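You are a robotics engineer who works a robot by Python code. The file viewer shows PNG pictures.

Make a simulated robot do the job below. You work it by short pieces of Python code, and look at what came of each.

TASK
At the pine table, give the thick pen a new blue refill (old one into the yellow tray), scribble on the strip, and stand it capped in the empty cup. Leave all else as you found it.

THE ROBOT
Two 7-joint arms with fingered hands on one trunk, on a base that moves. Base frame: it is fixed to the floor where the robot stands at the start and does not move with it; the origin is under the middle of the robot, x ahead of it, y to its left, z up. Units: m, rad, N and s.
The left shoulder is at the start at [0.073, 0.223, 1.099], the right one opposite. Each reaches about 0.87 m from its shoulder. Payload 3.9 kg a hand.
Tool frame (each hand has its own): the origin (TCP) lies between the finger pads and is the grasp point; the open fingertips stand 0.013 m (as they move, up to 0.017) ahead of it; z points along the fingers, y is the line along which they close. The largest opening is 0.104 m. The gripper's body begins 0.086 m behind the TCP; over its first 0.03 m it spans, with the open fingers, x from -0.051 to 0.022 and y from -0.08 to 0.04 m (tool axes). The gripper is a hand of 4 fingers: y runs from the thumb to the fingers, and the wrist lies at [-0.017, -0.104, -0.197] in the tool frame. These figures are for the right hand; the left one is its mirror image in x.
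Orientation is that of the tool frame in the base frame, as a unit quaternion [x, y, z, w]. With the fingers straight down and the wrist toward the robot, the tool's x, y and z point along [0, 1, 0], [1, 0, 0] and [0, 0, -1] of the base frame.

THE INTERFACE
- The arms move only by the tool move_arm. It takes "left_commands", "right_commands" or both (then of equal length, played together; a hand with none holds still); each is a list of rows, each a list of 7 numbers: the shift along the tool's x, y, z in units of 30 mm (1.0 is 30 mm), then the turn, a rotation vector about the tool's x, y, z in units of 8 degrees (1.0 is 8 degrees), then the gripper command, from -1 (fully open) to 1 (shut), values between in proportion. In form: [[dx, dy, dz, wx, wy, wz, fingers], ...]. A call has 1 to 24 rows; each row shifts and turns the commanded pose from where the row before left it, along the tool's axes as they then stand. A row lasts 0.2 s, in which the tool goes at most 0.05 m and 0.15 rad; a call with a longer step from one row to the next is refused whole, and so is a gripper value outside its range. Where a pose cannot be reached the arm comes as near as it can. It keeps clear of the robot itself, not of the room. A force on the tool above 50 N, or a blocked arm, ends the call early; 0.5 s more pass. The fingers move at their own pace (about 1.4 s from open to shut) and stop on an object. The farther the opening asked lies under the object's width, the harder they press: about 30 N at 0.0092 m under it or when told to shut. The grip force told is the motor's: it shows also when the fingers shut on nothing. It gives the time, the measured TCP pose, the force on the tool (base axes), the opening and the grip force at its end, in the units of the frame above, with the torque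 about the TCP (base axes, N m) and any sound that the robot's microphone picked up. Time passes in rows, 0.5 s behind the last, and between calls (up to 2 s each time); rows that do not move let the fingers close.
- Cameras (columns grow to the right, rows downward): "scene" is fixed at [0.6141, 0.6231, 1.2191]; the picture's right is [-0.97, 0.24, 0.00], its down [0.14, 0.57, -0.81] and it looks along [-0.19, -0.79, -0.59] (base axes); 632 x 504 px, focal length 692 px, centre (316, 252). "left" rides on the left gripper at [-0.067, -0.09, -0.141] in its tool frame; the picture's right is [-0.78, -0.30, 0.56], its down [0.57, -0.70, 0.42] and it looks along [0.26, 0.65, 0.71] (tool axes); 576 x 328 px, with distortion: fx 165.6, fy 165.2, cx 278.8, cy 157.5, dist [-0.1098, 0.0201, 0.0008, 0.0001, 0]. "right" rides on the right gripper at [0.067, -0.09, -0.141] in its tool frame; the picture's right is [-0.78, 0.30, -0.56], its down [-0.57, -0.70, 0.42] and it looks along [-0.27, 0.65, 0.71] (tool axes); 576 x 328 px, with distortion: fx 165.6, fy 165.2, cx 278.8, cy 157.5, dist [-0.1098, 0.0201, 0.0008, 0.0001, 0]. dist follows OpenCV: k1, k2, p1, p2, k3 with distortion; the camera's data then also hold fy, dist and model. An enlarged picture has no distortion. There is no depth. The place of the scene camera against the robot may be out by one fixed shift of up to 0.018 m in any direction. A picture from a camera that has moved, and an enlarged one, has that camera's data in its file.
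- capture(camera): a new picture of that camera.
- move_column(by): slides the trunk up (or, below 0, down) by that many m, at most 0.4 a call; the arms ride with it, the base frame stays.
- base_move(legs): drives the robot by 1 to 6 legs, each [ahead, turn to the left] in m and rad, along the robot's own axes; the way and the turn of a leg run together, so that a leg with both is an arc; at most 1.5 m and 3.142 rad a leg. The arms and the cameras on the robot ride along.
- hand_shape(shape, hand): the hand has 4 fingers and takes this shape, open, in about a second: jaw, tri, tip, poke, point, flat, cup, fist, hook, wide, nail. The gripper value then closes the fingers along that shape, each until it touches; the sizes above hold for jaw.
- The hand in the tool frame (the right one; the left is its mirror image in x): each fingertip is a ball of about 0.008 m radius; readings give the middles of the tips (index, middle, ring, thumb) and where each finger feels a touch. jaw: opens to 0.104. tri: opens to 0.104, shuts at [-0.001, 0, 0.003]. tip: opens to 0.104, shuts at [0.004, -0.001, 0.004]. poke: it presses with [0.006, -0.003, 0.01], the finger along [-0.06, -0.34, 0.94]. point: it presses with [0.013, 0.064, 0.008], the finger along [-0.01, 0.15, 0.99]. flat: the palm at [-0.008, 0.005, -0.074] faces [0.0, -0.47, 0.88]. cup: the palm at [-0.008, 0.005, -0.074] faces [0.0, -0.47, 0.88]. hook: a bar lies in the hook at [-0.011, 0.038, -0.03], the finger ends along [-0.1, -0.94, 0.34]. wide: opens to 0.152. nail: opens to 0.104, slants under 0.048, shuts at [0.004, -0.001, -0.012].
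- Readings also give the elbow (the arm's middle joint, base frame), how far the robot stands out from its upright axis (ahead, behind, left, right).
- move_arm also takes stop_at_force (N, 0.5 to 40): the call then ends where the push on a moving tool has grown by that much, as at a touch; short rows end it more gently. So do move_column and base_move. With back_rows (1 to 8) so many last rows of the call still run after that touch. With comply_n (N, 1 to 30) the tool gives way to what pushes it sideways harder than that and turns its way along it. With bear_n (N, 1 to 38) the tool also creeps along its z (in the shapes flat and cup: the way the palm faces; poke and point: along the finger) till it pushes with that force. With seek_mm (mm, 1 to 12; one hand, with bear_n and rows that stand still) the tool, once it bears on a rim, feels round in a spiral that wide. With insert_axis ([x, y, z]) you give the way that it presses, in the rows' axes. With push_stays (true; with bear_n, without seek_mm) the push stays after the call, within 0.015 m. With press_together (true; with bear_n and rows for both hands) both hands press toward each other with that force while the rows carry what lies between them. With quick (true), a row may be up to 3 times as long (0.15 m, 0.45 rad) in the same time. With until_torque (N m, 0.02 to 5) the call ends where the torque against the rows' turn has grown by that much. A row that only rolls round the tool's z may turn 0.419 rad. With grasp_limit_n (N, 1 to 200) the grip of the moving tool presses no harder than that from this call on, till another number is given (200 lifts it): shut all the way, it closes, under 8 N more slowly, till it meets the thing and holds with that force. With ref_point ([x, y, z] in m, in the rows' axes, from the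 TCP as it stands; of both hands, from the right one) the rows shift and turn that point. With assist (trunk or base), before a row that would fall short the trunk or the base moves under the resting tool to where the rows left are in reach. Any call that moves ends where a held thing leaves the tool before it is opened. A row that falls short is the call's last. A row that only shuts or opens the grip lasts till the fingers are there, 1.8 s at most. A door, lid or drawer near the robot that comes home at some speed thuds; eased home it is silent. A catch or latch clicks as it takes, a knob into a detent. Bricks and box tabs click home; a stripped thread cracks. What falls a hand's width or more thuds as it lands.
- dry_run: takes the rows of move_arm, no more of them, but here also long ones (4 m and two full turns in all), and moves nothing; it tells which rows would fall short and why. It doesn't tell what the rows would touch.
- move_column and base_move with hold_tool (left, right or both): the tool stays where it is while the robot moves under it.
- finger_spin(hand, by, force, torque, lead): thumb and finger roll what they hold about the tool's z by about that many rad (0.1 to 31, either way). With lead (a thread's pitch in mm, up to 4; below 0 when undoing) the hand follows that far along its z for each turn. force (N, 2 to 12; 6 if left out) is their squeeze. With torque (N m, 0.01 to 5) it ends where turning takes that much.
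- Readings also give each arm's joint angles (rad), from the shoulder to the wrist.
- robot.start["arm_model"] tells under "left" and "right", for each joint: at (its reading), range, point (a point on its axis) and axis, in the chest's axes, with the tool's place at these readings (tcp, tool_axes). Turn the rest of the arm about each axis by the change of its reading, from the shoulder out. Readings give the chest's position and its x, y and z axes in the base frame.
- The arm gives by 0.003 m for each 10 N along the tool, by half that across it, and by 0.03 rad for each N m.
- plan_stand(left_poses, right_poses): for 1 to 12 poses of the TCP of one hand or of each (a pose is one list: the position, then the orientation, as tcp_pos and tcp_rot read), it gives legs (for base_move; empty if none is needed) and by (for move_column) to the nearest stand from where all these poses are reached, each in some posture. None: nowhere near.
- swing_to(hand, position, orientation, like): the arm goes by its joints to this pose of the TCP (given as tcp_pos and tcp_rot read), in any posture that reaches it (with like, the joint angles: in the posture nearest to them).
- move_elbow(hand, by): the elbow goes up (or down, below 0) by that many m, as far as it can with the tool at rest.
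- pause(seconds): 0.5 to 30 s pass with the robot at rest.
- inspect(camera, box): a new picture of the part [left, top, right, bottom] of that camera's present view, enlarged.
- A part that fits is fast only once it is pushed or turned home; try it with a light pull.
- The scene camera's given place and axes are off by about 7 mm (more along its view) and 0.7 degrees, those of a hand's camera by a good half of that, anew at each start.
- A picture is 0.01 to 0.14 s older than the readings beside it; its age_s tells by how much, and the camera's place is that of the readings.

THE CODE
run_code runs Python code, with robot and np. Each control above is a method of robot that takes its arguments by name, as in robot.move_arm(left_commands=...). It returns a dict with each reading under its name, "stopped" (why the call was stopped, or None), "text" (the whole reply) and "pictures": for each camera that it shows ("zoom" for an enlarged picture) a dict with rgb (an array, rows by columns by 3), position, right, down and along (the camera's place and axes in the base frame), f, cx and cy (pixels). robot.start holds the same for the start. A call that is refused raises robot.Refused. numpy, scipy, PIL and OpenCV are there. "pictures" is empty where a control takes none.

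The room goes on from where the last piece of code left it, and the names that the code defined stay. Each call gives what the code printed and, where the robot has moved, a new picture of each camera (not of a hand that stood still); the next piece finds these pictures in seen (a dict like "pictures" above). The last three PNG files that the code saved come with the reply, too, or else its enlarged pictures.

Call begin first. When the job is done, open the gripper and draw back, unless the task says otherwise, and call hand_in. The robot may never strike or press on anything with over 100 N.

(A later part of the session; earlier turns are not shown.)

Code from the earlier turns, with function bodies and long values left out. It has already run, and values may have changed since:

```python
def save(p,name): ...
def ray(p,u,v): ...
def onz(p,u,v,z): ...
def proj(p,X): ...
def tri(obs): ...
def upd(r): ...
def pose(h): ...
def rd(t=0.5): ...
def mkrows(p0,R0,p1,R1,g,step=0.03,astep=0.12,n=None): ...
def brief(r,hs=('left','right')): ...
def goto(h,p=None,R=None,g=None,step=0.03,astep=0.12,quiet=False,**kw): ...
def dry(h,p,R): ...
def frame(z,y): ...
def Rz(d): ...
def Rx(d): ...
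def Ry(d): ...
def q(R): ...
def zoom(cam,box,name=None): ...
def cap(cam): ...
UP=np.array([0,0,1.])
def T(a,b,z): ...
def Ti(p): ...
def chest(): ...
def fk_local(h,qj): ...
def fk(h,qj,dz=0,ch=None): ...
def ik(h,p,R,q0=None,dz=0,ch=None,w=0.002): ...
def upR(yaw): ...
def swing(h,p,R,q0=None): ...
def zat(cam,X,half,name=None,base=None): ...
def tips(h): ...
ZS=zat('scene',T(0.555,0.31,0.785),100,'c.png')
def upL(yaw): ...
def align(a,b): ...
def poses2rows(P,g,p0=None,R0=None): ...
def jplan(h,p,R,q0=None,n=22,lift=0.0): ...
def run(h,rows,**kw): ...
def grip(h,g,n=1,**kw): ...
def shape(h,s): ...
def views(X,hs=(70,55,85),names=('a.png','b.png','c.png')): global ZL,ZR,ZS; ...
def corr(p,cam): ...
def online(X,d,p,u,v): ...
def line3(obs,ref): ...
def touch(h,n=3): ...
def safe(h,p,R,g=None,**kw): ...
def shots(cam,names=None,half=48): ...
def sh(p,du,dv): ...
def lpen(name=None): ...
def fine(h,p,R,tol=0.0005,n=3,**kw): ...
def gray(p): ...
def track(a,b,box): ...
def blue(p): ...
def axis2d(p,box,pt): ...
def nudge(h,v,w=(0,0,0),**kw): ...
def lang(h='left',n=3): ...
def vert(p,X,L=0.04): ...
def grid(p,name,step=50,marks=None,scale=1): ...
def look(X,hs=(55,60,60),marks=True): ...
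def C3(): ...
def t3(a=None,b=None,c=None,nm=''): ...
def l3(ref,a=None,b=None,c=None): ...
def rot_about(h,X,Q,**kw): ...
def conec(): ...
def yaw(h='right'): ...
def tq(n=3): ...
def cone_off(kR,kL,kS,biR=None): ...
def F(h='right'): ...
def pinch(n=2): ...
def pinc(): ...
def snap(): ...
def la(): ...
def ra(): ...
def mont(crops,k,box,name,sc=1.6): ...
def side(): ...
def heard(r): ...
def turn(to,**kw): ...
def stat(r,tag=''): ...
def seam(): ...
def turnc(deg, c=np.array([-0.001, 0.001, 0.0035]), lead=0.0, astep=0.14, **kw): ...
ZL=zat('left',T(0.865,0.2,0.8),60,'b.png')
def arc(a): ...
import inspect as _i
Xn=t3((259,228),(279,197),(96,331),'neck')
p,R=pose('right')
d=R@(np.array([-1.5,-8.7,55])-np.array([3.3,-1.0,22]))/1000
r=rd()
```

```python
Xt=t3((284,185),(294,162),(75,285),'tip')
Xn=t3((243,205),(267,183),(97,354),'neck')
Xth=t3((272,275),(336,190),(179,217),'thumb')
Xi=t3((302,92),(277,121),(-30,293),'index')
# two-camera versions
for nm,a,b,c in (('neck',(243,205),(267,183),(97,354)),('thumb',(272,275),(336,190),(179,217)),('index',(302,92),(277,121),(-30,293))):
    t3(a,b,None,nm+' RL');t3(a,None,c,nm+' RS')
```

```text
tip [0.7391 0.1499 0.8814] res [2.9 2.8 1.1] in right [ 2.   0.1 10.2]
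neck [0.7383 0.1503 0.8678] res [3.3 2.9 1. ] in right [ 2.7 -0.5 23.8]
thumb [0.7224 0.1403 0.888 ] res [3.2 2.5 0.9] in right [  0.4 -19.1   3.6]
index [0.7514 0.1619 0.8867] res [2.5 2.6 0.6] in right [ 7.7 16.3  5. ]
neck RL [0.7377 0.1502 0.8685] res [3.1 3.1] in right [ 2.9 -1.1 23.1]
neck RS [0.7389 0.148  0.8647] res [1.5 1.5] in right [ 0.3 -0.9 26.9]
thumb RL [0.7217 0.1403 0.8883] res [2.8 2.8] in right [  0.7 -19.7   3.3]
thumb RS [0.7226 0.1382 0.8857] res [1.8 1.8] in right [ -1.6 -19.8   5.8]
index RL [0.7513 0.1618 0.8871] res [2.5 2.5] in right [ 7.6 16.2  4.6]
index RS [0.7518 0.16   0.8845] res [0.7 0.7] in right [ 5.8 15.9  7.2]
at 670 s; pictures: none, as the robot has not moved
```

```python
p,R=pose('right')
d=R@np.array([-0.9,0.8,19.2])/1000
goto('right',p+d,R,step=0.006)
r=grip('right',0.8,3);print(r['right_fingertips'],r['right_finger_gap'],r.get('right_touch'))
look(pose('right')[0]-0.006*UP,(48,48,55))
```

```text
right p [ 0.7539 -0.0126  0.8711] q [ 0.624  0.781  0.001 -0.001] F [0.3, 0.3, -0.2] T [0.0, 0.0, -0.01] gap 0.0196 gf 0.1
  > left_touch: [[-0.0077, 0.0067, 0.005], [0.0119, 0.0061, 0.0036], -, [0.0002, -0.0058, 0.0026]]
  err mm [-1.5269  1.0412 -1.3004] deg 0.16
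[[0.008, 0.0116, 0.0035], [-0.011, -0.0042, -0.0464], [-0.0297, -0.0071, -0.0541], [0.0, -0.0138, 0.0024]] 0.0117 None
at 673 s; pictures: scene, right, a.png, b.png, c.png
```

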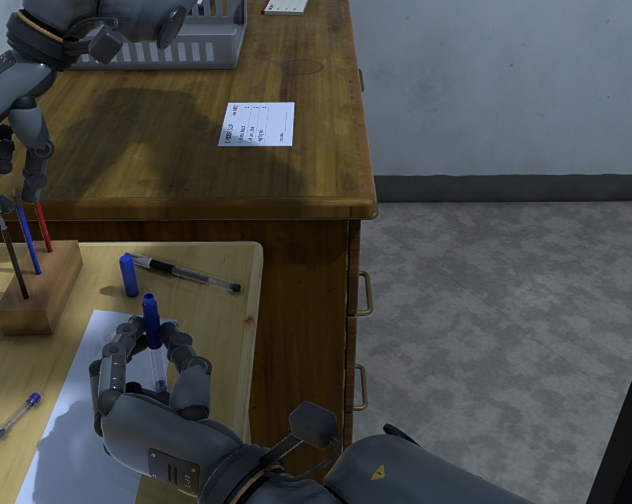

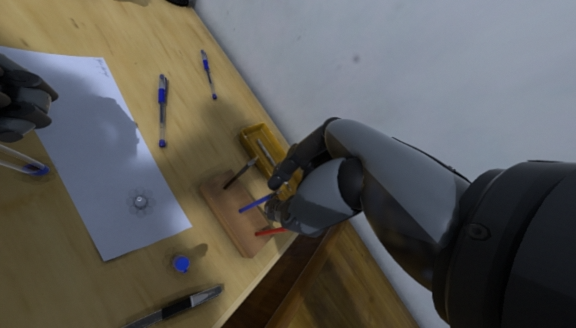

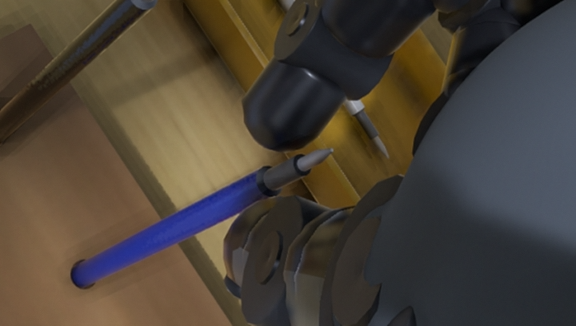

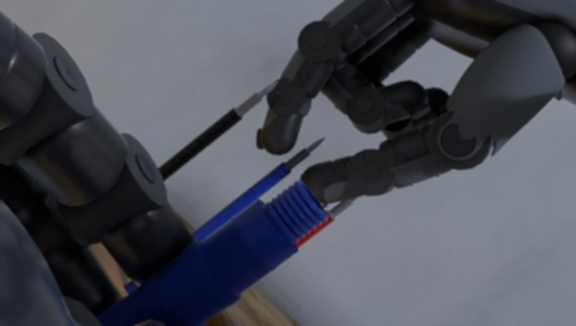

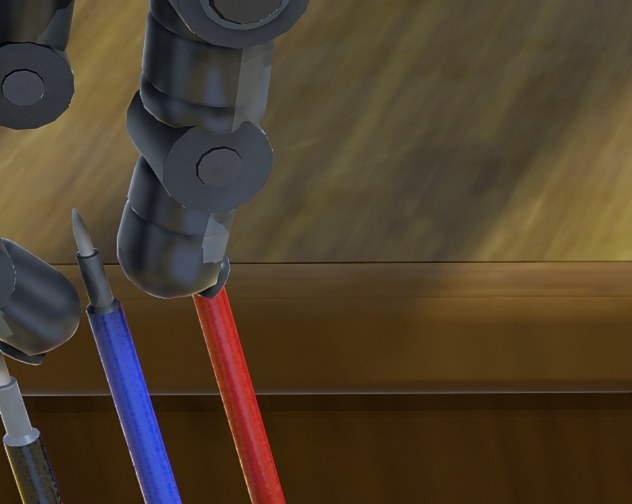

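```python
Xt=t3((333,150),(323,139),(75,209),'tip')
Xn=t3((283,173),(297,159),(96,279),'neck')
Xth=t3((268,243),(320,183),(168,247),'thumb')
Xi=t3((282,114),(277,136),(35,310),'index')
print((Xn-(Xth+Xi)/2)@pose('right')[1]*1000)
```

```text
tip [0.7394 0.151  0.8817] res [0.9 1.3 0.7] in right [  2.5   1.1 -10.6]
neck [0.7384 0.1518 0.8684] res [1.6 1.6 0.4] in right [3.6 0.5 2.7]
thumb [0.7272 0.1446 0.8698] res [2.3 1.5 0.8] in right [  1.8 -12.6   1.3]
index [0.7464 0.1605 0.8678] res [1.7 2.  0.6] in right [ 8.1 11.4  3.4]
[-1.313   1.0967  0.3871]
at 673 s; pictures: none, as the robot has not moved
```

```python
p,R=pose('right')
nudge('right',R@np.array([-0.0007,0.0008,0.0]))
r=grip('right',1.0,1,grasp_limit_n=3);r=grip('right',1.0,4)
touch('right',3);pinch(3)
look(pose('right')[0]-0.02*UP,(48,48,55))
```

```text
index tip [7.4 5.1 3.8] touch-tip [-3.3 -4.9  1.2] ang 14.0
  thumb tip [ -0.4 -10.1   1.7] touch-tip [2.2 6.9 1.4] ang 12.0
  gap 0.0001 gf 3.0 F [-0.16, 0.16, 0.94]
side idx -1.2 thumb -1.7 D 16.6 line 24 mid (4.0 -2.5 3.2) Tz -7 F (-0.0 0.5 0.5) gf 3.2
at 678 s; pictures: scene, right, a.png, b.png, c.png
```

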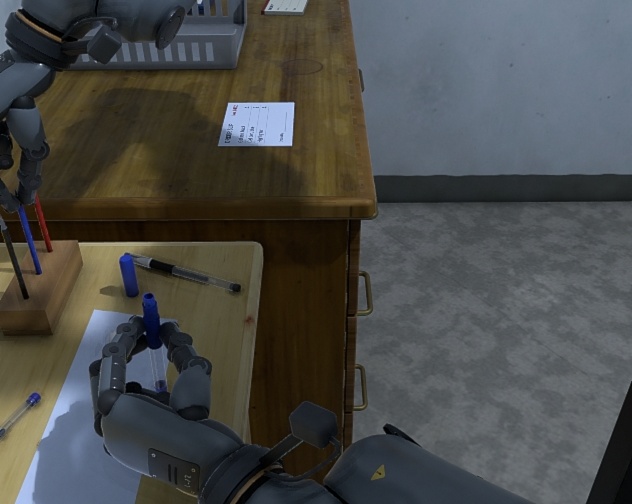

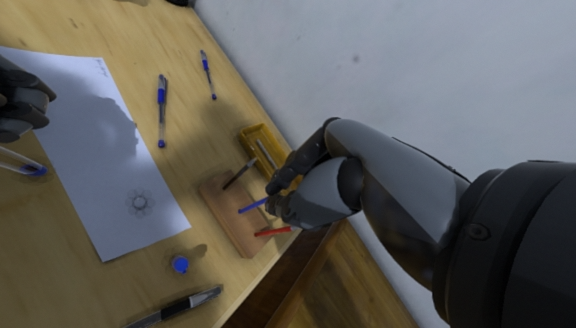

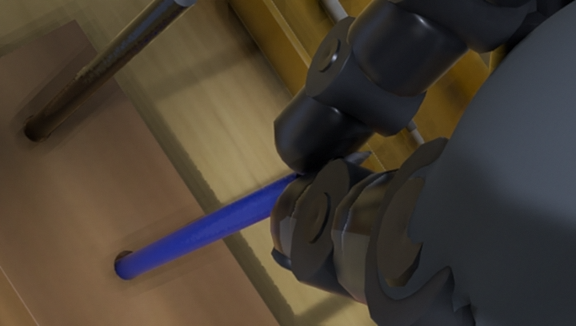

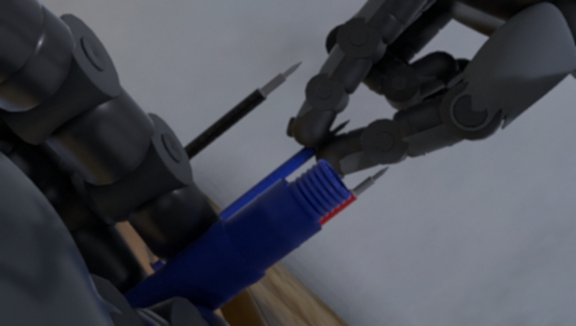

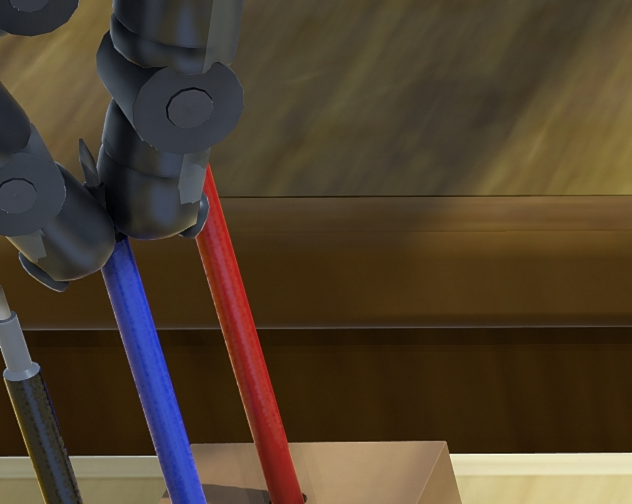

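```python
grip('right',0.82,3)
p,R=pose('right')
nudge('right',R@np.array([-0.0014,0.0002,-0.0006]))
r=grip('right',1.0,1,grasp_limit_n=3);r=grip('right',1.0,4)
touch('right',3);pinch(3);print(Ti(pose('right')[0]))
```

```text
index tip [6.7 3.6 4.5] touch-tip [-0.6 -5.   0.7] ang 8.0
  thumb tip [-0.7 -8.4  3.3] touch-tip [ 5.3  3.1 -0.3] ang -6.0
  gap 0.0002 gf 2.8 F [-0.1, 0.0, 0.77]
side idx 1.4 thumb 3.2 D 14.1 line 32 mid (3.0 -2.4 3.9) Tz 7 F (0.1 -0.3 0.6) gf 3.0
[0.7423 0.1469 0.8737]
at 685 s; pictures: scene
```

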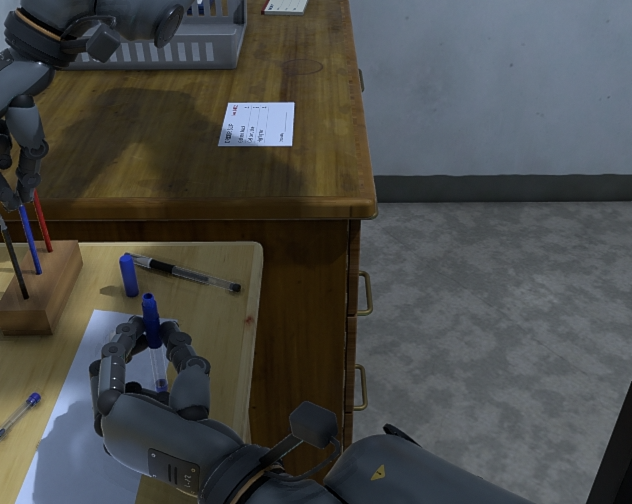

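```python
for k in range(4):
    o=pinch(2)
    s=(o[0]+o[1])/2 if o is not None else 0
    if o is not None and abs(s)<1.0: break
    grip('right',0.82,3)
    p,R=pose('right')
    nudge('right',R@(np.array([0.91,-0.41,0])*s*0.00038))
    print(Ti(pose('right')[0]))
    r=grip('right',1.0,1,grasp_limit_n=3);r=grip('right',1.0,4)
touch('right',3);print(Ti(pose('right')[0]))
look(pose('right')[0]-0.02*UP,(48,48,55))
```

```text
side idx 1.7 thumb 3.1 D 14.1 line 32 mid (3.0 -2.4 3.9) Tz -8 F (-0.0 -0.1 0.4) gf 3.1
[0.7413 0.1465 0.8722]
side idx 1.6 thumb 1.3 D 16.3 line 31 mid (3.1 -1.9 3.6) Tz 18 F (0.3 0.0 0.1) gf 2.8
[0.7422 0.1477 0.8724]
side idx -0.1 thumb -0.9 D 16.5 line 31 mid (2.9 -1.9 4.2) Tz 7 F (-0.3 0.0 -0.1) gf 3.1
  index tip [7.2 5.1 4.9] touch-tip [-2.6 -5.  -0.3] ang -3.0
  thumb tip [-0.2 -8.7  3.1] touch-tip [3.  5.6 0.1] ang 1.0
  gap 0.0 gf 3.0 F [-0.08, 0.01, 0.38]
[0.7423 0.1477 0.8725]
at 698 s; pictures: scene, a.png, b.png, c.png
```

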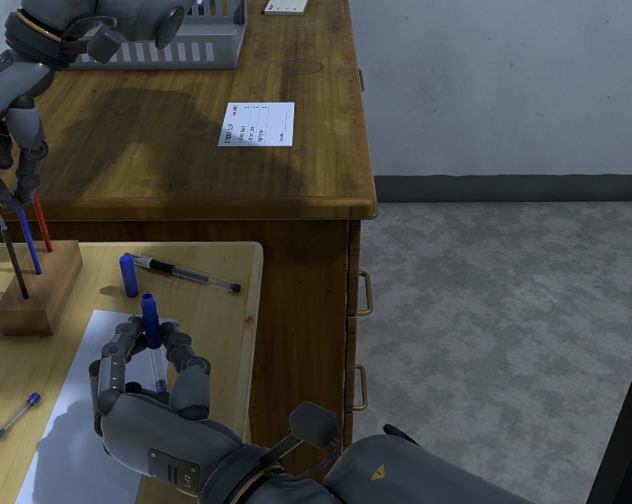

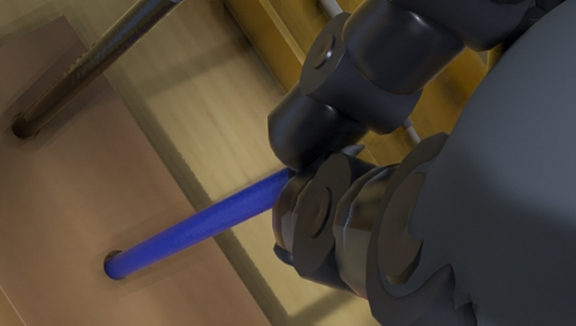

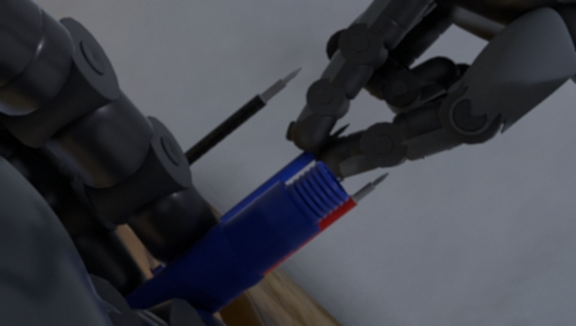

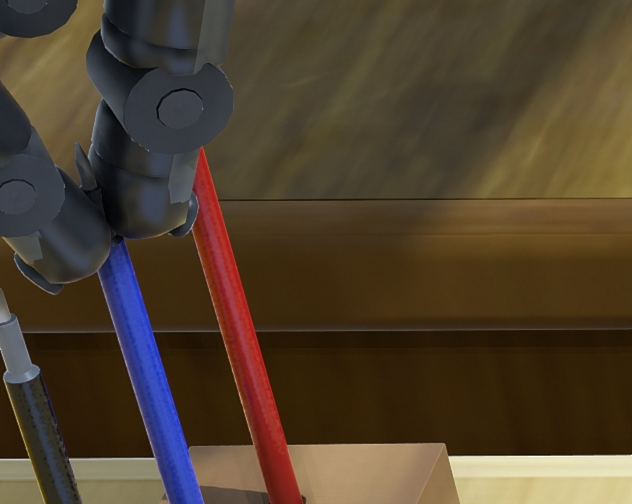

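```python
p,R=pose('right')
r=goto('right',p+0.045*UP,R,step=0.005,stop_at_force=4)
pinch(2)
look(T(0.742,0.15,0.83),(60,70,85))
```

```text
right p [ 0.7554 -0.0137  0.9176] q [0.624 0.781 0.001 0.   ] F [0.2, 0.8, 0.4] T [-0.02, 0.0, 0.0] gap 0.0 gf 3.0
  > left_touch: [[-0.0081, 0.0073, 0.004], [0.0113, 0.0054, 0.0045], -, [-0.0008, -0.0043, 0.0035]]
  > right_touch: [[0.004, -0.0003, 0.0043], -, -, [0.0025, -0.0028, 0.0038]]
  err mm [-1.3  0.1  0.1] deg 0.11
side idx -0.1 thumb 0.5 D 15.0 line 31 mid (3.4 -1.3 4.0) Tz -5 F (-0.2 -0.2 0.0) gf 3.6
at 702 s; pictures: scene, right, a.png, b.png, c.png
```

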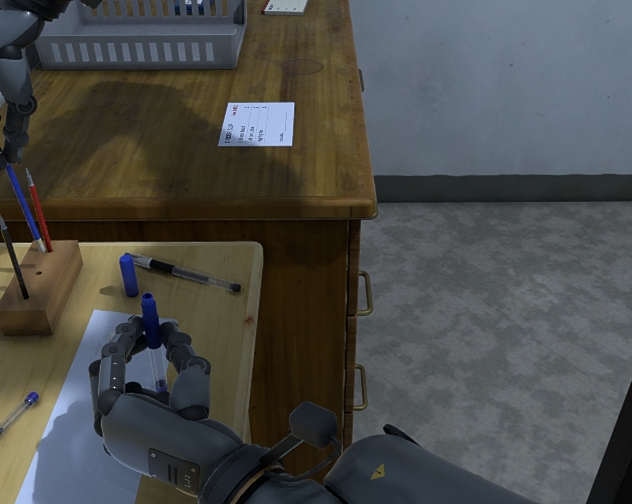

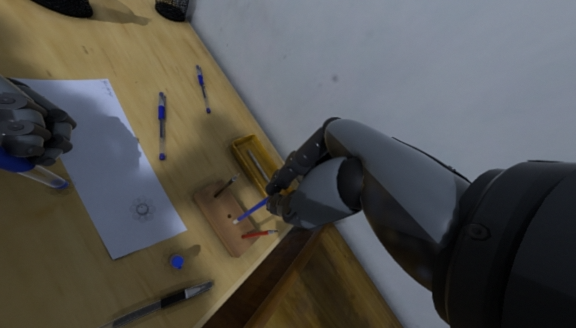

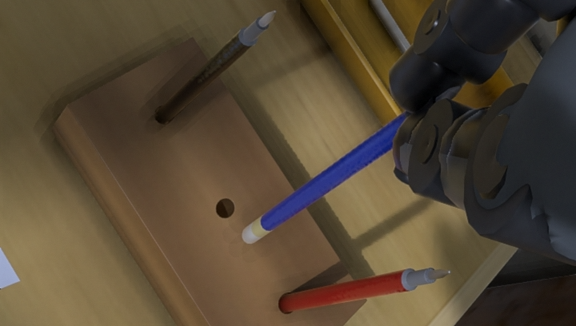

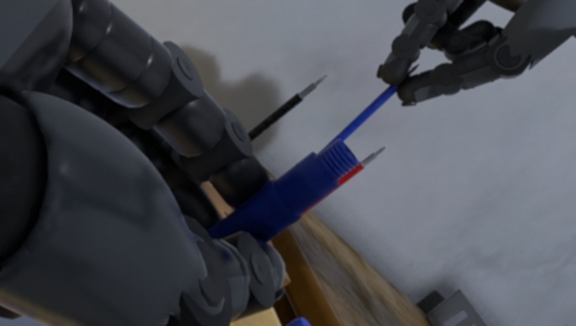

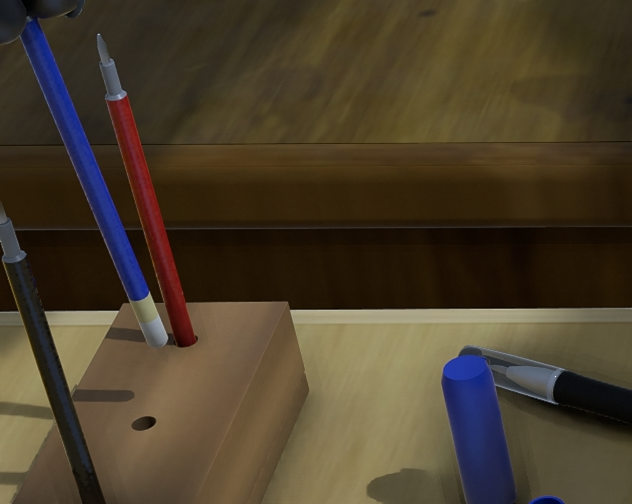

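```python
p,R=pose('right')
safe('right',T(0.73,0.155,1.015),R,step=0.015,quiet=True)
safe('right',T(0.59,0.31,1.015),R,step=0.015)
pinch(2);print(rd()['right_joint angles'])
look(T(0.584,0.314,0.915),(55,90,90))
```

```text
right p [0.6425 0.1788 1.0146] q [0.624 0.781 0.001 0.   ] F [-0.1, 0.6, 0.1] T [0.01, 0.01, -0.02] gap 0.0 gf 3.0
  > left_touch: [[-0.0075, 0.0068, 0.0046], [0.0114, 0.0057, 0.0043], -, [-0.0008, -0.0063, 0.0025]]
  > right_touch: [[0.0038, 0.0001, 0.0037], -, -, [0.0034, -0.003, 0.0037]]
  err mm [ 0.0037  1.6038 -0.4   ] deg 0.11
side idx -0.5 thumb -0.2 D 16.1 line 25 mid (3.9 -2.2 4.1) Tz -0 F (-0.2 -0.4 -0.0) gf 2.7
[1.038, 0.953, -1.347, 2.402, 0.545, -1.304, 1.339]
at 708 s; pictures: scene, right, a.png, b.png, c.png
```

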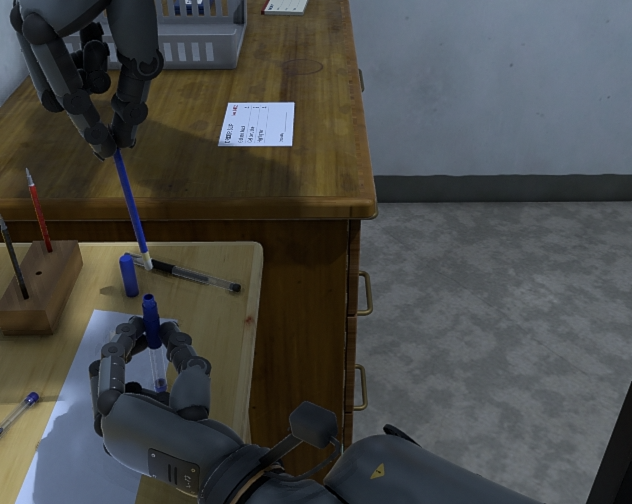

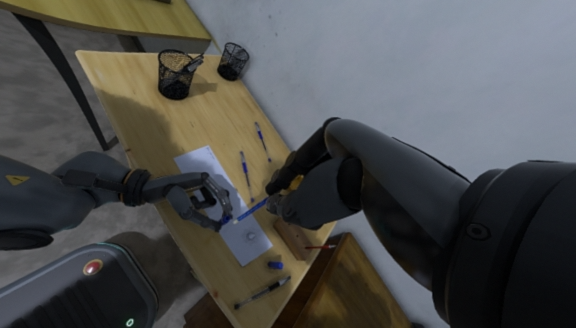

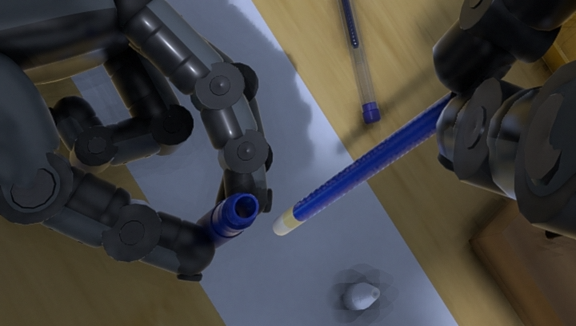

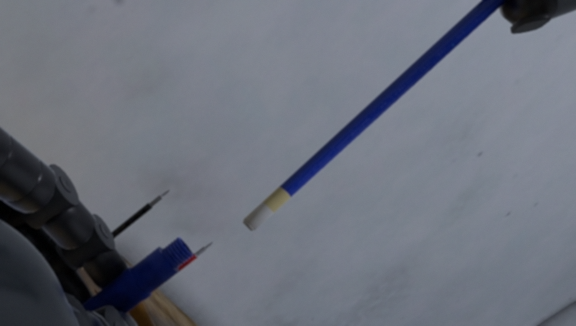

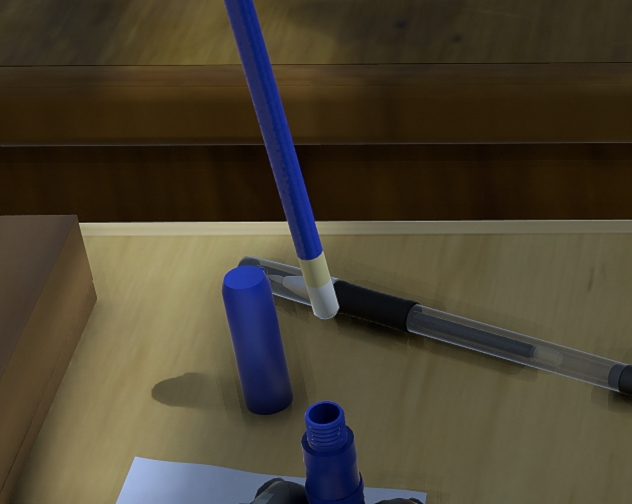

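```python
Xt=t3((279,229),(249,225),(326,310),'tail')
Xm=t3((245,207),(185,247),(324,413),'mouth')
Xa,da=l3(Xt,((279,229),(440,113)),((249,225),(490,4)),((326,310),(239,2)))
print('tail-mouth',Ti(Xt-Xm)*1000)
p,R=pose('right');pc=p+R@np.array([0.0036,-0.0017,0.004]);print('pinch',Ti(pc),'dir',Ti((pc-Xt)/np.linalg.norm(pc-Xt)),np.linalg.norm(pc-Xt))
pl,Rl=pose('left');print(Ti(pl))
Zs=zat('scene',T(0.584,0.314,0.83),85,'a.png')
```

```text
tail [0.579  0.3036 0.8976] res [4.6 3.4 1.3] in right [ -1.7 -13.3 116.5]
mouth [0.5812 0.3133 0.8755] res [3.7 2.9 1.1] in right [  6.   -7.2 138.7]
axis [0.5825 0.3015 0.8976] [0.0526 0.092  0.9944] [-0.6  1.7 -1.4] [1.54 0.79 0.  ]
tail-mouth [-2.2149 -9.7027 22.1137]
pinch [0.5872 0.3128 1.0101] dir [0.0725 0.0813 0.994 ] 0.1132128329680486
[0.5841 0.3147 0.8356]
at 708 s; pictures: a.png
```

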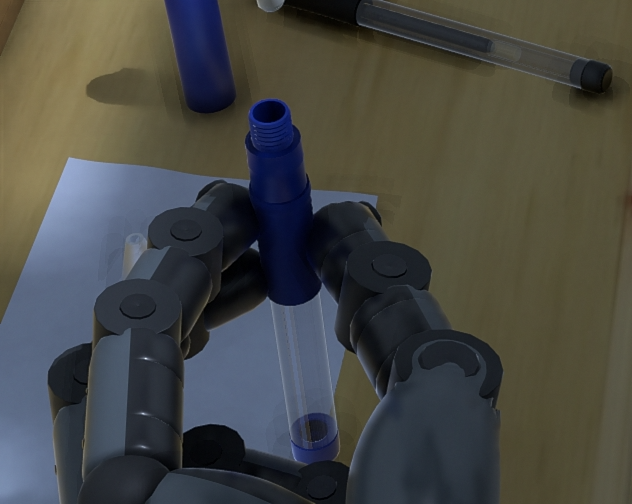

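```python
ZS0=ZS;ZS=Zs
Xb,db=l3(Xm,((245,207),(208,229)),((185,247),(92,306)),((269,110),(317,450)))
ZS=ZS0
print(Ti(db),Ti(da))
```

```text
axis [0.5839 0.3117 0.8758] [-0.0707  0.0221  0.9973] [ 0.9 -1.9  1.4] [1.54 0.79 0.06]
[-0.0707  0.0221  0.9973] [0.0526 0.092  0.9944]
at 708 s; pictures: none, as the robot has not moved
```

```python
Zc=corr(Zs,'scene')
for z in (0.760,0.764,0.768):print(Ti(onz(Zc,317,452,z)))
print(Ti(onz(Zc,269,110,0.8755)))
ZL2=zat('left',T(0.584,0.314,0.83),90,'a.png')
ZR2=zat('right',T(0.584,0.314,0.85),48,'b.png')
```

```text
[0.5889 0.3018 0.76  ]
[0.5878 0.3056 0.764 ]
[0.5866 0.3093 0.768 ]
[0.5824 0.3122 0.8755]
at 708 s; pictures: a.png, b.png
```

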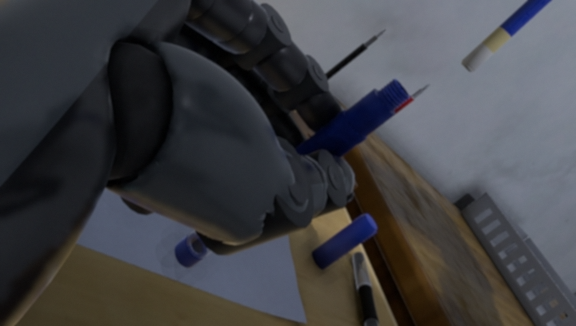

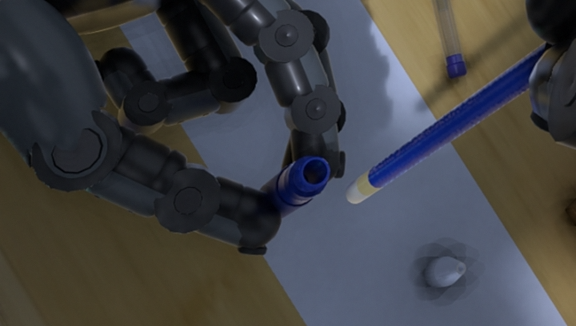

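```python
Xm2,e1=tri([(corr(ZL2,'left'),398,86),(Zc,269,110)]);Xe2,e2=tri([(corr(ZL2,'left'),183,256),(Zc,317,452)])
db=(Xm2-Xe2)/np.linalg.norm(Xm2-Xe2);print(Ti(Xm2),Ti(Xe2),e1,e2,Ti(db),np.linalg.norm(Xm2-Xe2))
Xt2,e3=tri([(corr(ZL,'left'),249,225),(corr(ZS,'scene'),326,310)]);print(Ti(Xt2),e3)
Xa2,da2=l3(Xt,None,((249,225),(490,4)),((326,310),(239,2)))
```

```text
[0.5829 0.3156 0.8765] [0.5865 0.3104 0.7685] [0.0018 0.0018] [0.0004 0.0004] [-0.0338  0.0478  0.9983] 0.10812721693511337
[0.5804 0.3059 0.8987] [0.0009 0.0009]
axis [0.578  0.3102 0.897 ] [0.0499 0.0973 0.994 ] [-0. -0.] [1.4  0.23]
at 708 s; pictures: none, as the robot has not moved
```

```python
db=(T(-0.04,0.04,0.998)-T(0,0,0));db/=np.linalg.norm(db)
print(Ti(db))
da=T(0.052,0.093,0.994)-T(0,0,0);da/=np.linalg.norm(da)
Q=align(da,db)
p,R=pose('right')
Xtail=pc-da*0.1135
tail_t=R.T@(Xtail-p)
Xtarget=Xtail+(Xm-Xt)+0.008*db
Rn=Q@R;pn=Xtarget-Rn@tail_t
print(Ti(pn),Ti(p))
safe('right',pn,Rn,step=0.004,astep=0.025)
pinch(2)
XM=Xm.copy()
look(XM+0.008*UP,(48,48,53))
```

```text
[-0.04    0.04    0.9984]
[0.5813 0.3141 1.0006] [0.5903 0.3103 1.0141]
right p [0.634  0.1834 1.0013] q [0.624 0.779 0.047 0.027] F [-0.6, -1.0, 0.0] T [0.0, 0.01, 0.01] gap 0.0 gf 3.3
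  > left_touch: [[-0.0079, 0.0068, 0.0037], [0.0108, 0.0065, 0.0042], -, [-0.0001, -0.0057, 0.0031]]
  > right_touch: [[0.004, -0.0002, 0.0039], -, -, [0.0028, -0.0028, 0.0047]]
  err mm [-0.9076  0.3826  0.738 ] deg 0.52
side idx -0.9 thumb -0.7 D 14.8 line 33 mid (3.1 -1.1 4.2) Tz -8 F (-0.3 -0.3 -0.2) gf 2.5
at 710 s; pictures: scene, right, a.png, b.png, c.png
```

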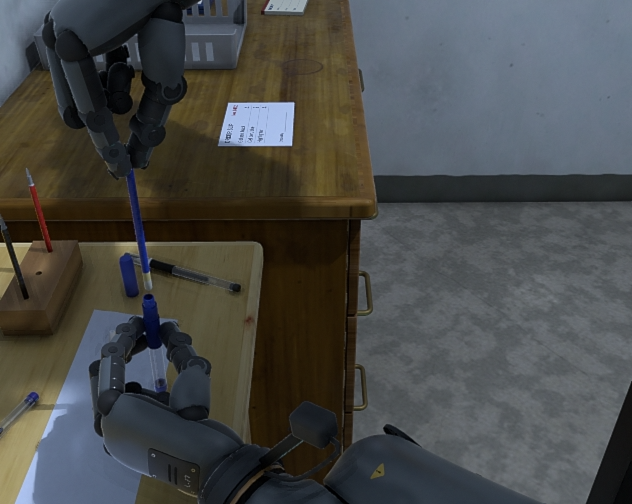

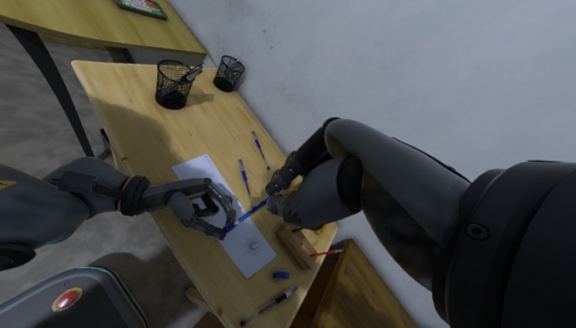

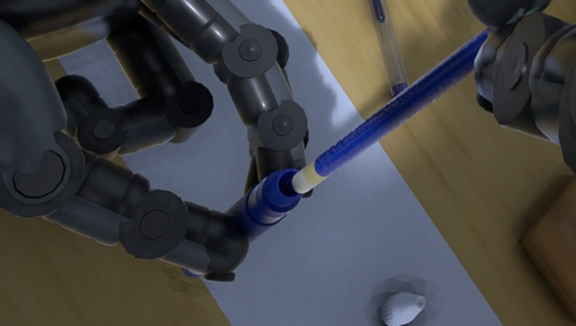

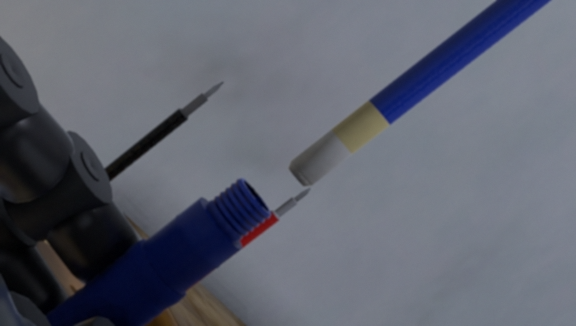

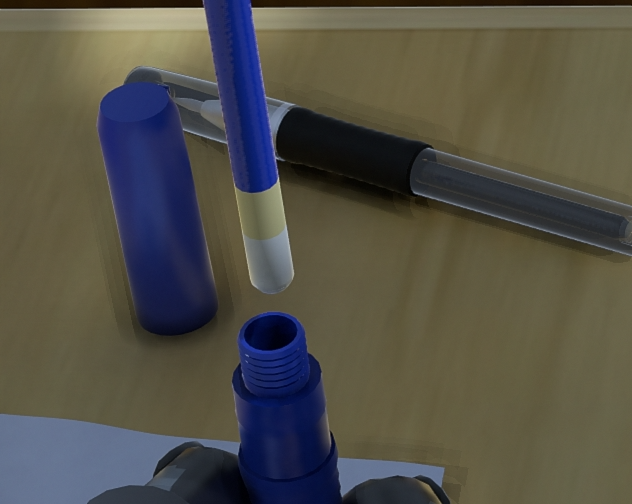

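```python
def off(a,b,ax):
    A=t3(*a,nm='A');B=t3(*b,nm='B');d=A-B;h=d@ax;l=d-h*ax
    print('height %.1f lateral'%(h*1000),(Ti(l)*1000).round(1));return h,l
h,l=off(((300,185),(299,174),(272,278)),((288,184),(256,197),(272,331)),db)
nudge('right',-l-(h-0.004)*db);print(Ti(pose('right')[0]))
look(XM+0.004*UP,(48,48,53))
```

```text
A [0.5811 0.3113 0.8836] res [3.1 3.  0.1] in right [ -4.9 -13.7 116.6]
B [0.5819 0.3127 0.8755] res [2.8 2.7 0.3] in right [ -4.1 -13.2 124.8]
height 8.1 lateral [-0.6 -1.8  0.1]
[0.5826 0.3162 0.9975]
at 711 s; pictures: scene, right, a.png, b.png, c.png
```

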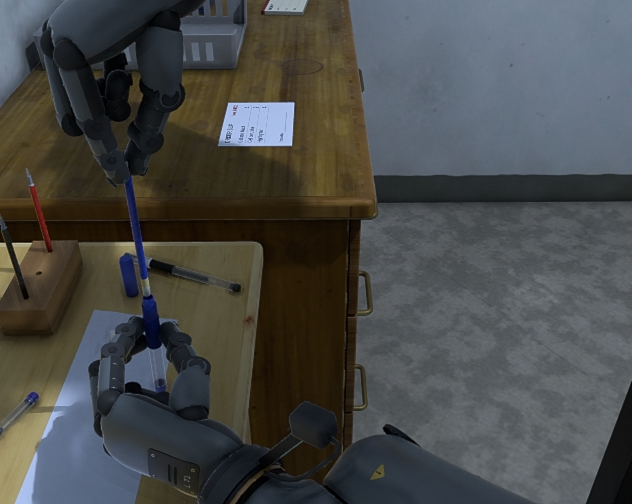

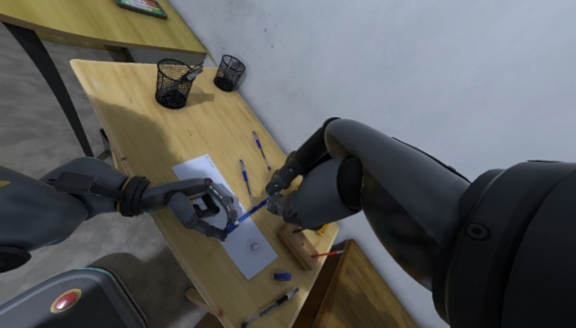

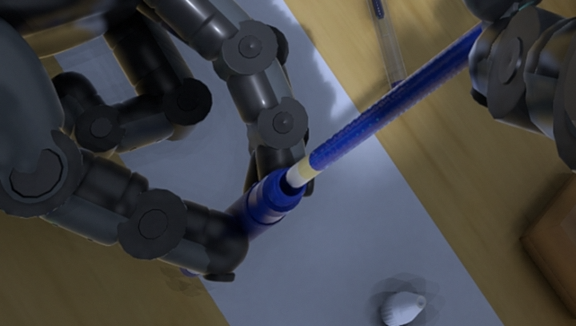

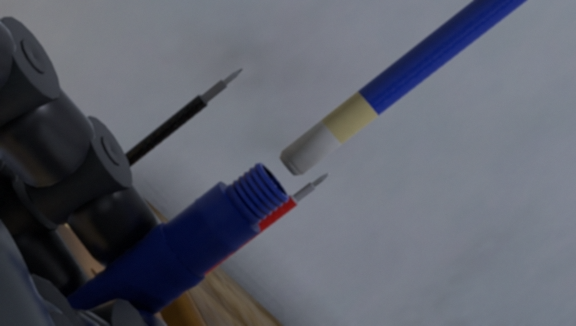

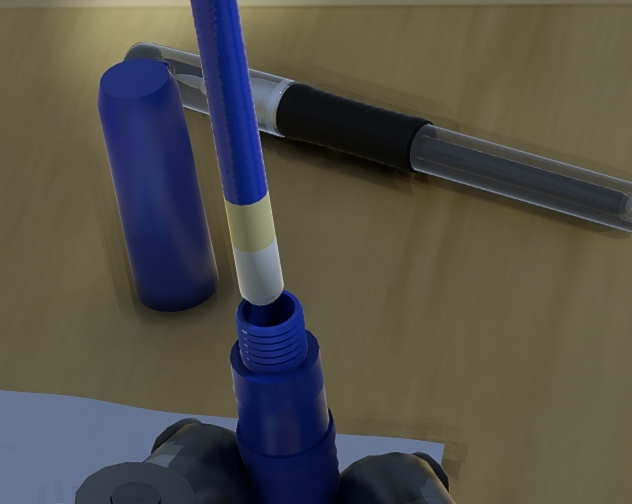

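```python
h,l=off(((294,179),(289,163),(262,290)),((289,184),(273,181),(270,308)),db)
nudge('right',-l*0.8-(h-0.002)*db);print(Ti(pose('right')[0]))
look(XM+0.004*UP,(48,48,53))
```

```text
A [0.582  0.3139 0.8794] res [3.8 3.3 0.7] in right [ -3.8 -14.2 117.3]
B [0.5817 0.3132 0.8754] res [3.6 3.1 0.8] in right [ -4.4 -15.2 121.2]
height 4.0 lateral [ 0.5  0.6 -0. ]
[0.5818 0.3162 0.9956]
at 711 s; pictures: scene, a.png, b.png, c.png
```

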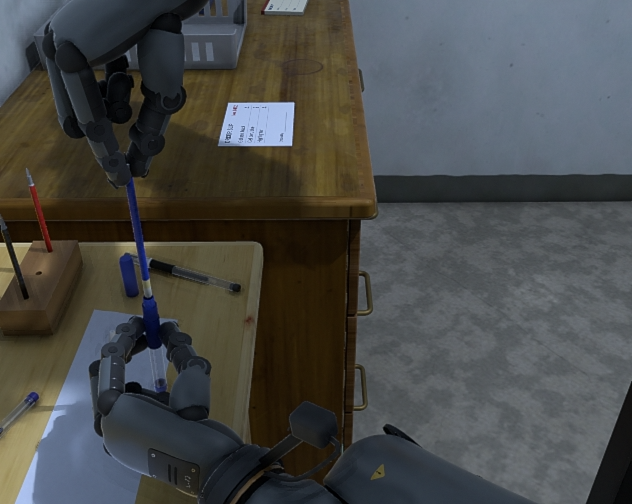

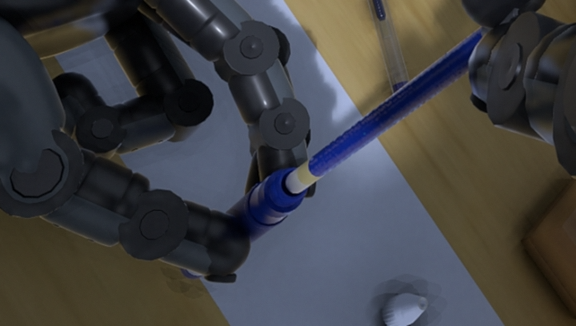

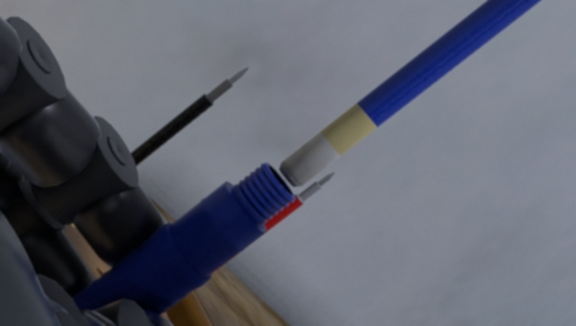

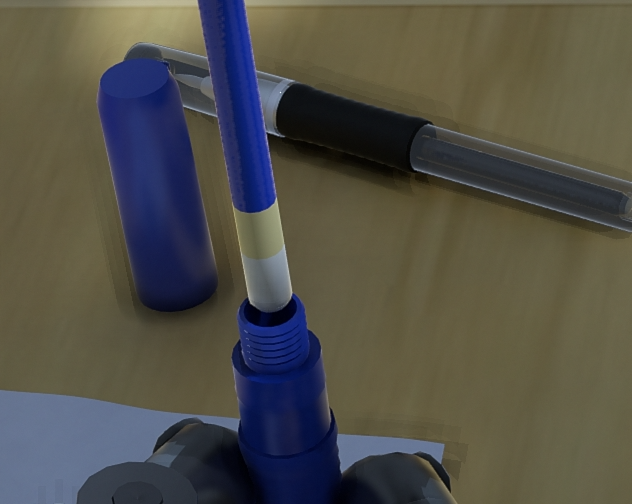

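```python
p,R=pose('right')
r=goto('right',p-0.007*db,R,step=0.0015,stop_at_force=2.5)
pinch(2)
look(XM+0.004*UP,(48,48,53))
```

```text
right p [0.6367 0.1841 0.9877] q [0.624 0.779 0.047 0.027] F [0.2, -0.3, -1.0] T [0.02, 0.0, 0.0] gap 0.0 gf 3.9
  > left_touch: [[-0.0071, 0.0075, 0.0044], [0.0114, 0.0066, 0.0035], -, [-0.0004, -0.0052, 0.0031]]
  > right_touch: [[0.0046, 0.0012, 0.0046], -, -, [0.0018, -0.0023, 0.0041]]
  err mm [ 0.686  -0.5666 -0.9112] deg 0.11
side idx -0.7 thumb 0.2 D 16.0 line 29 mid (3.4 -1.9 3.9) Tz -8 F (-0.2 -0.3 -0.3) gf 3.0
at 714 s; pictures: scene, right, a.png, b.png, c.png
```

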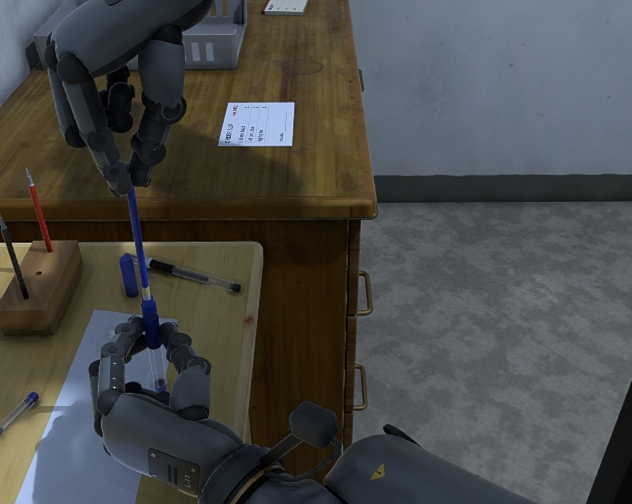

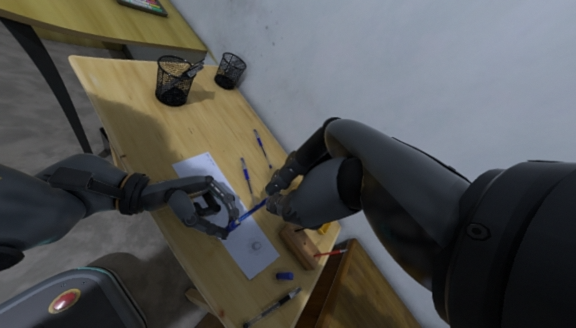

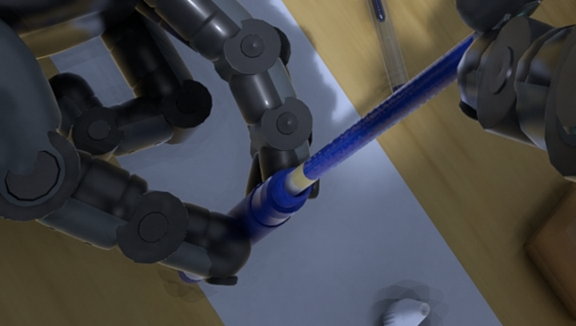

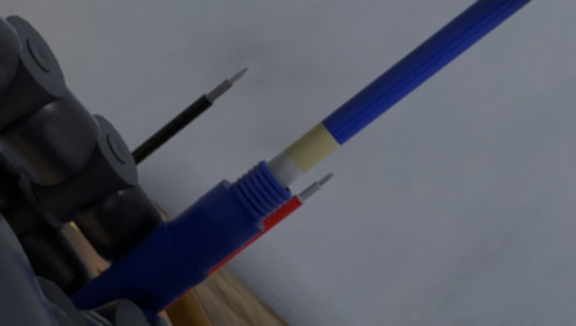

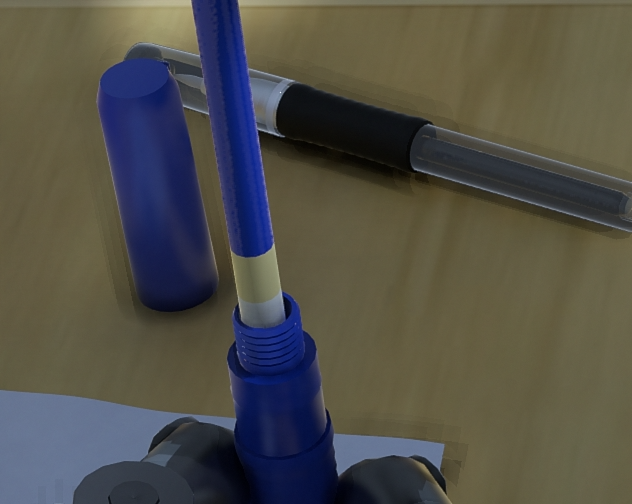

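```python
p,R=pose('right')
r=goto('right',p-0.050*db,R,step=0.004,stop_at_force=2.5)
pinch(2);la()
look(XM+0.02*UP,(48,70,80))
```

```text
right p [0.6375 0.181  0.9377] q [0.624 0.779 0.046 0.027] F [0.5, 0.3, 0.6] T [-0.02, 0.01, 0.01] gap 0.0 gf 2.9
  > left_touch: [[-0.0086, 0.0074, 0.0041], [0.0106, 0.0062, 0.0043], -, [0.0001, -0.0056, 0.0035]]
  > right_touch: [[0.0048, -0.0008, 0.0037], -, -, [0.0032, -0.0036, 0.0035]]
  err mm [-0.6286 -0.8189 -0.1801] deg 0.11
side idx -0.5 thumb -0.4 D 15.8 line 32 mid (3.0 -1.6 3.6) Tz -2 F (-0.2 0.2 0.4) gf 2.8
at 718 s; pictures: scene, right, a.png, b.png, c.png
```

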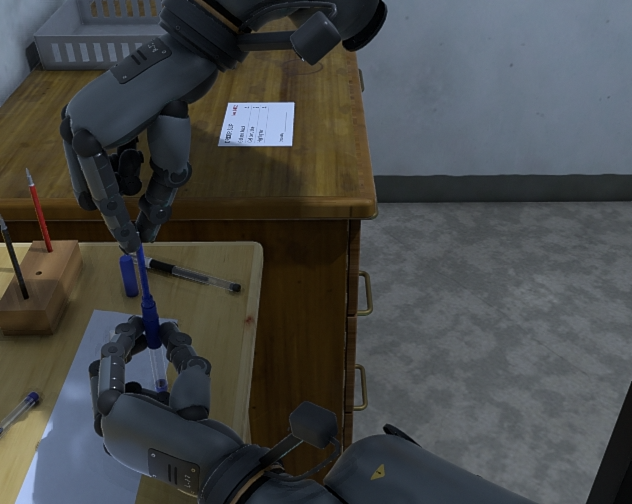

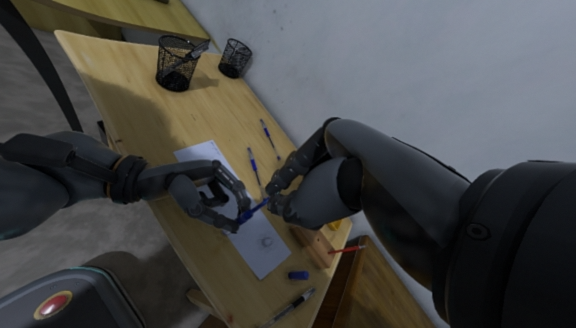

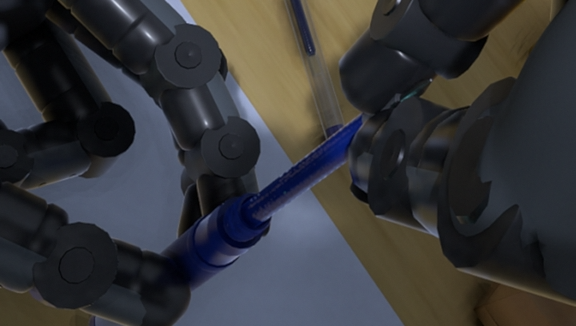

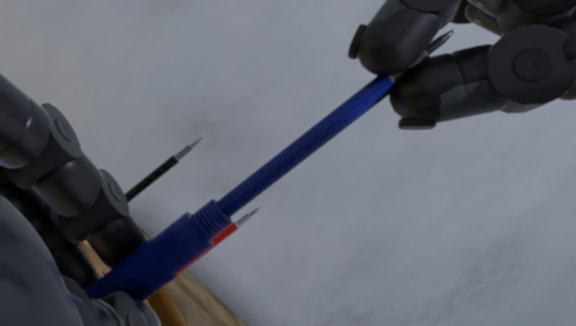

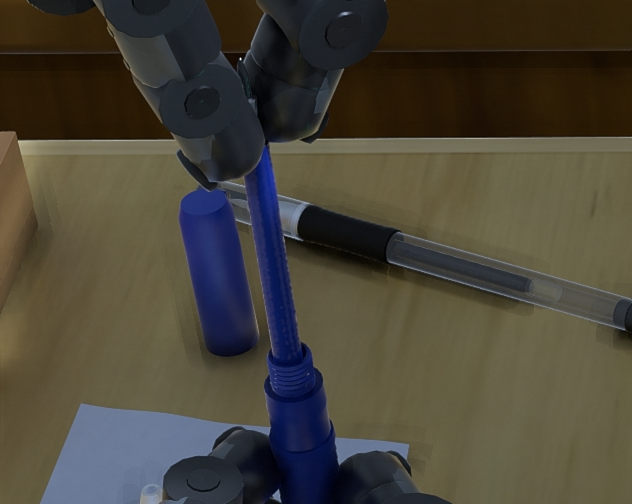

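```python
p,R=pose('right')
r=goto('right',p-0.044*db,R,step=0.003,stop_at_force=2.5)
pinch(2);print(la())
look(XM+0.0*UP,(48,60,70))
Zs=zat('scene',T(0.584,0.314,0.80),60,'a.png')
```

```text
right p [0.6383 0.1779 0.8931] q [0.623 0.78  0.046 0.027] F [0.1, -0.2, -0.3] T [0.01, 0.02, 0.04] gap 0.0 gf 3.3
  > left_touch: [[-0.0081, 0.0065, 0.0037], [0.0105, 0.0058, 0.0046], -, [-0.0007, -0.0061, 0.0031]]
  > right_touch: [[0.0043, -0.0005, 0.0037], -, -, [0.0028, -0.0029, 0.0039]]
  err mm [-0.6452 -1.0046 -0.4705] deg 0.2
side idx -0.1 thumb 0.1 D 15.8 line 28 mid (3.4 -1.9 3.8) Tz -15 F (-0.7 -0.5 0.0) gf 3.0
[-4. -6. -2.]
at 722 s; pictures: scene, right, b.png, c.png, a.png
```

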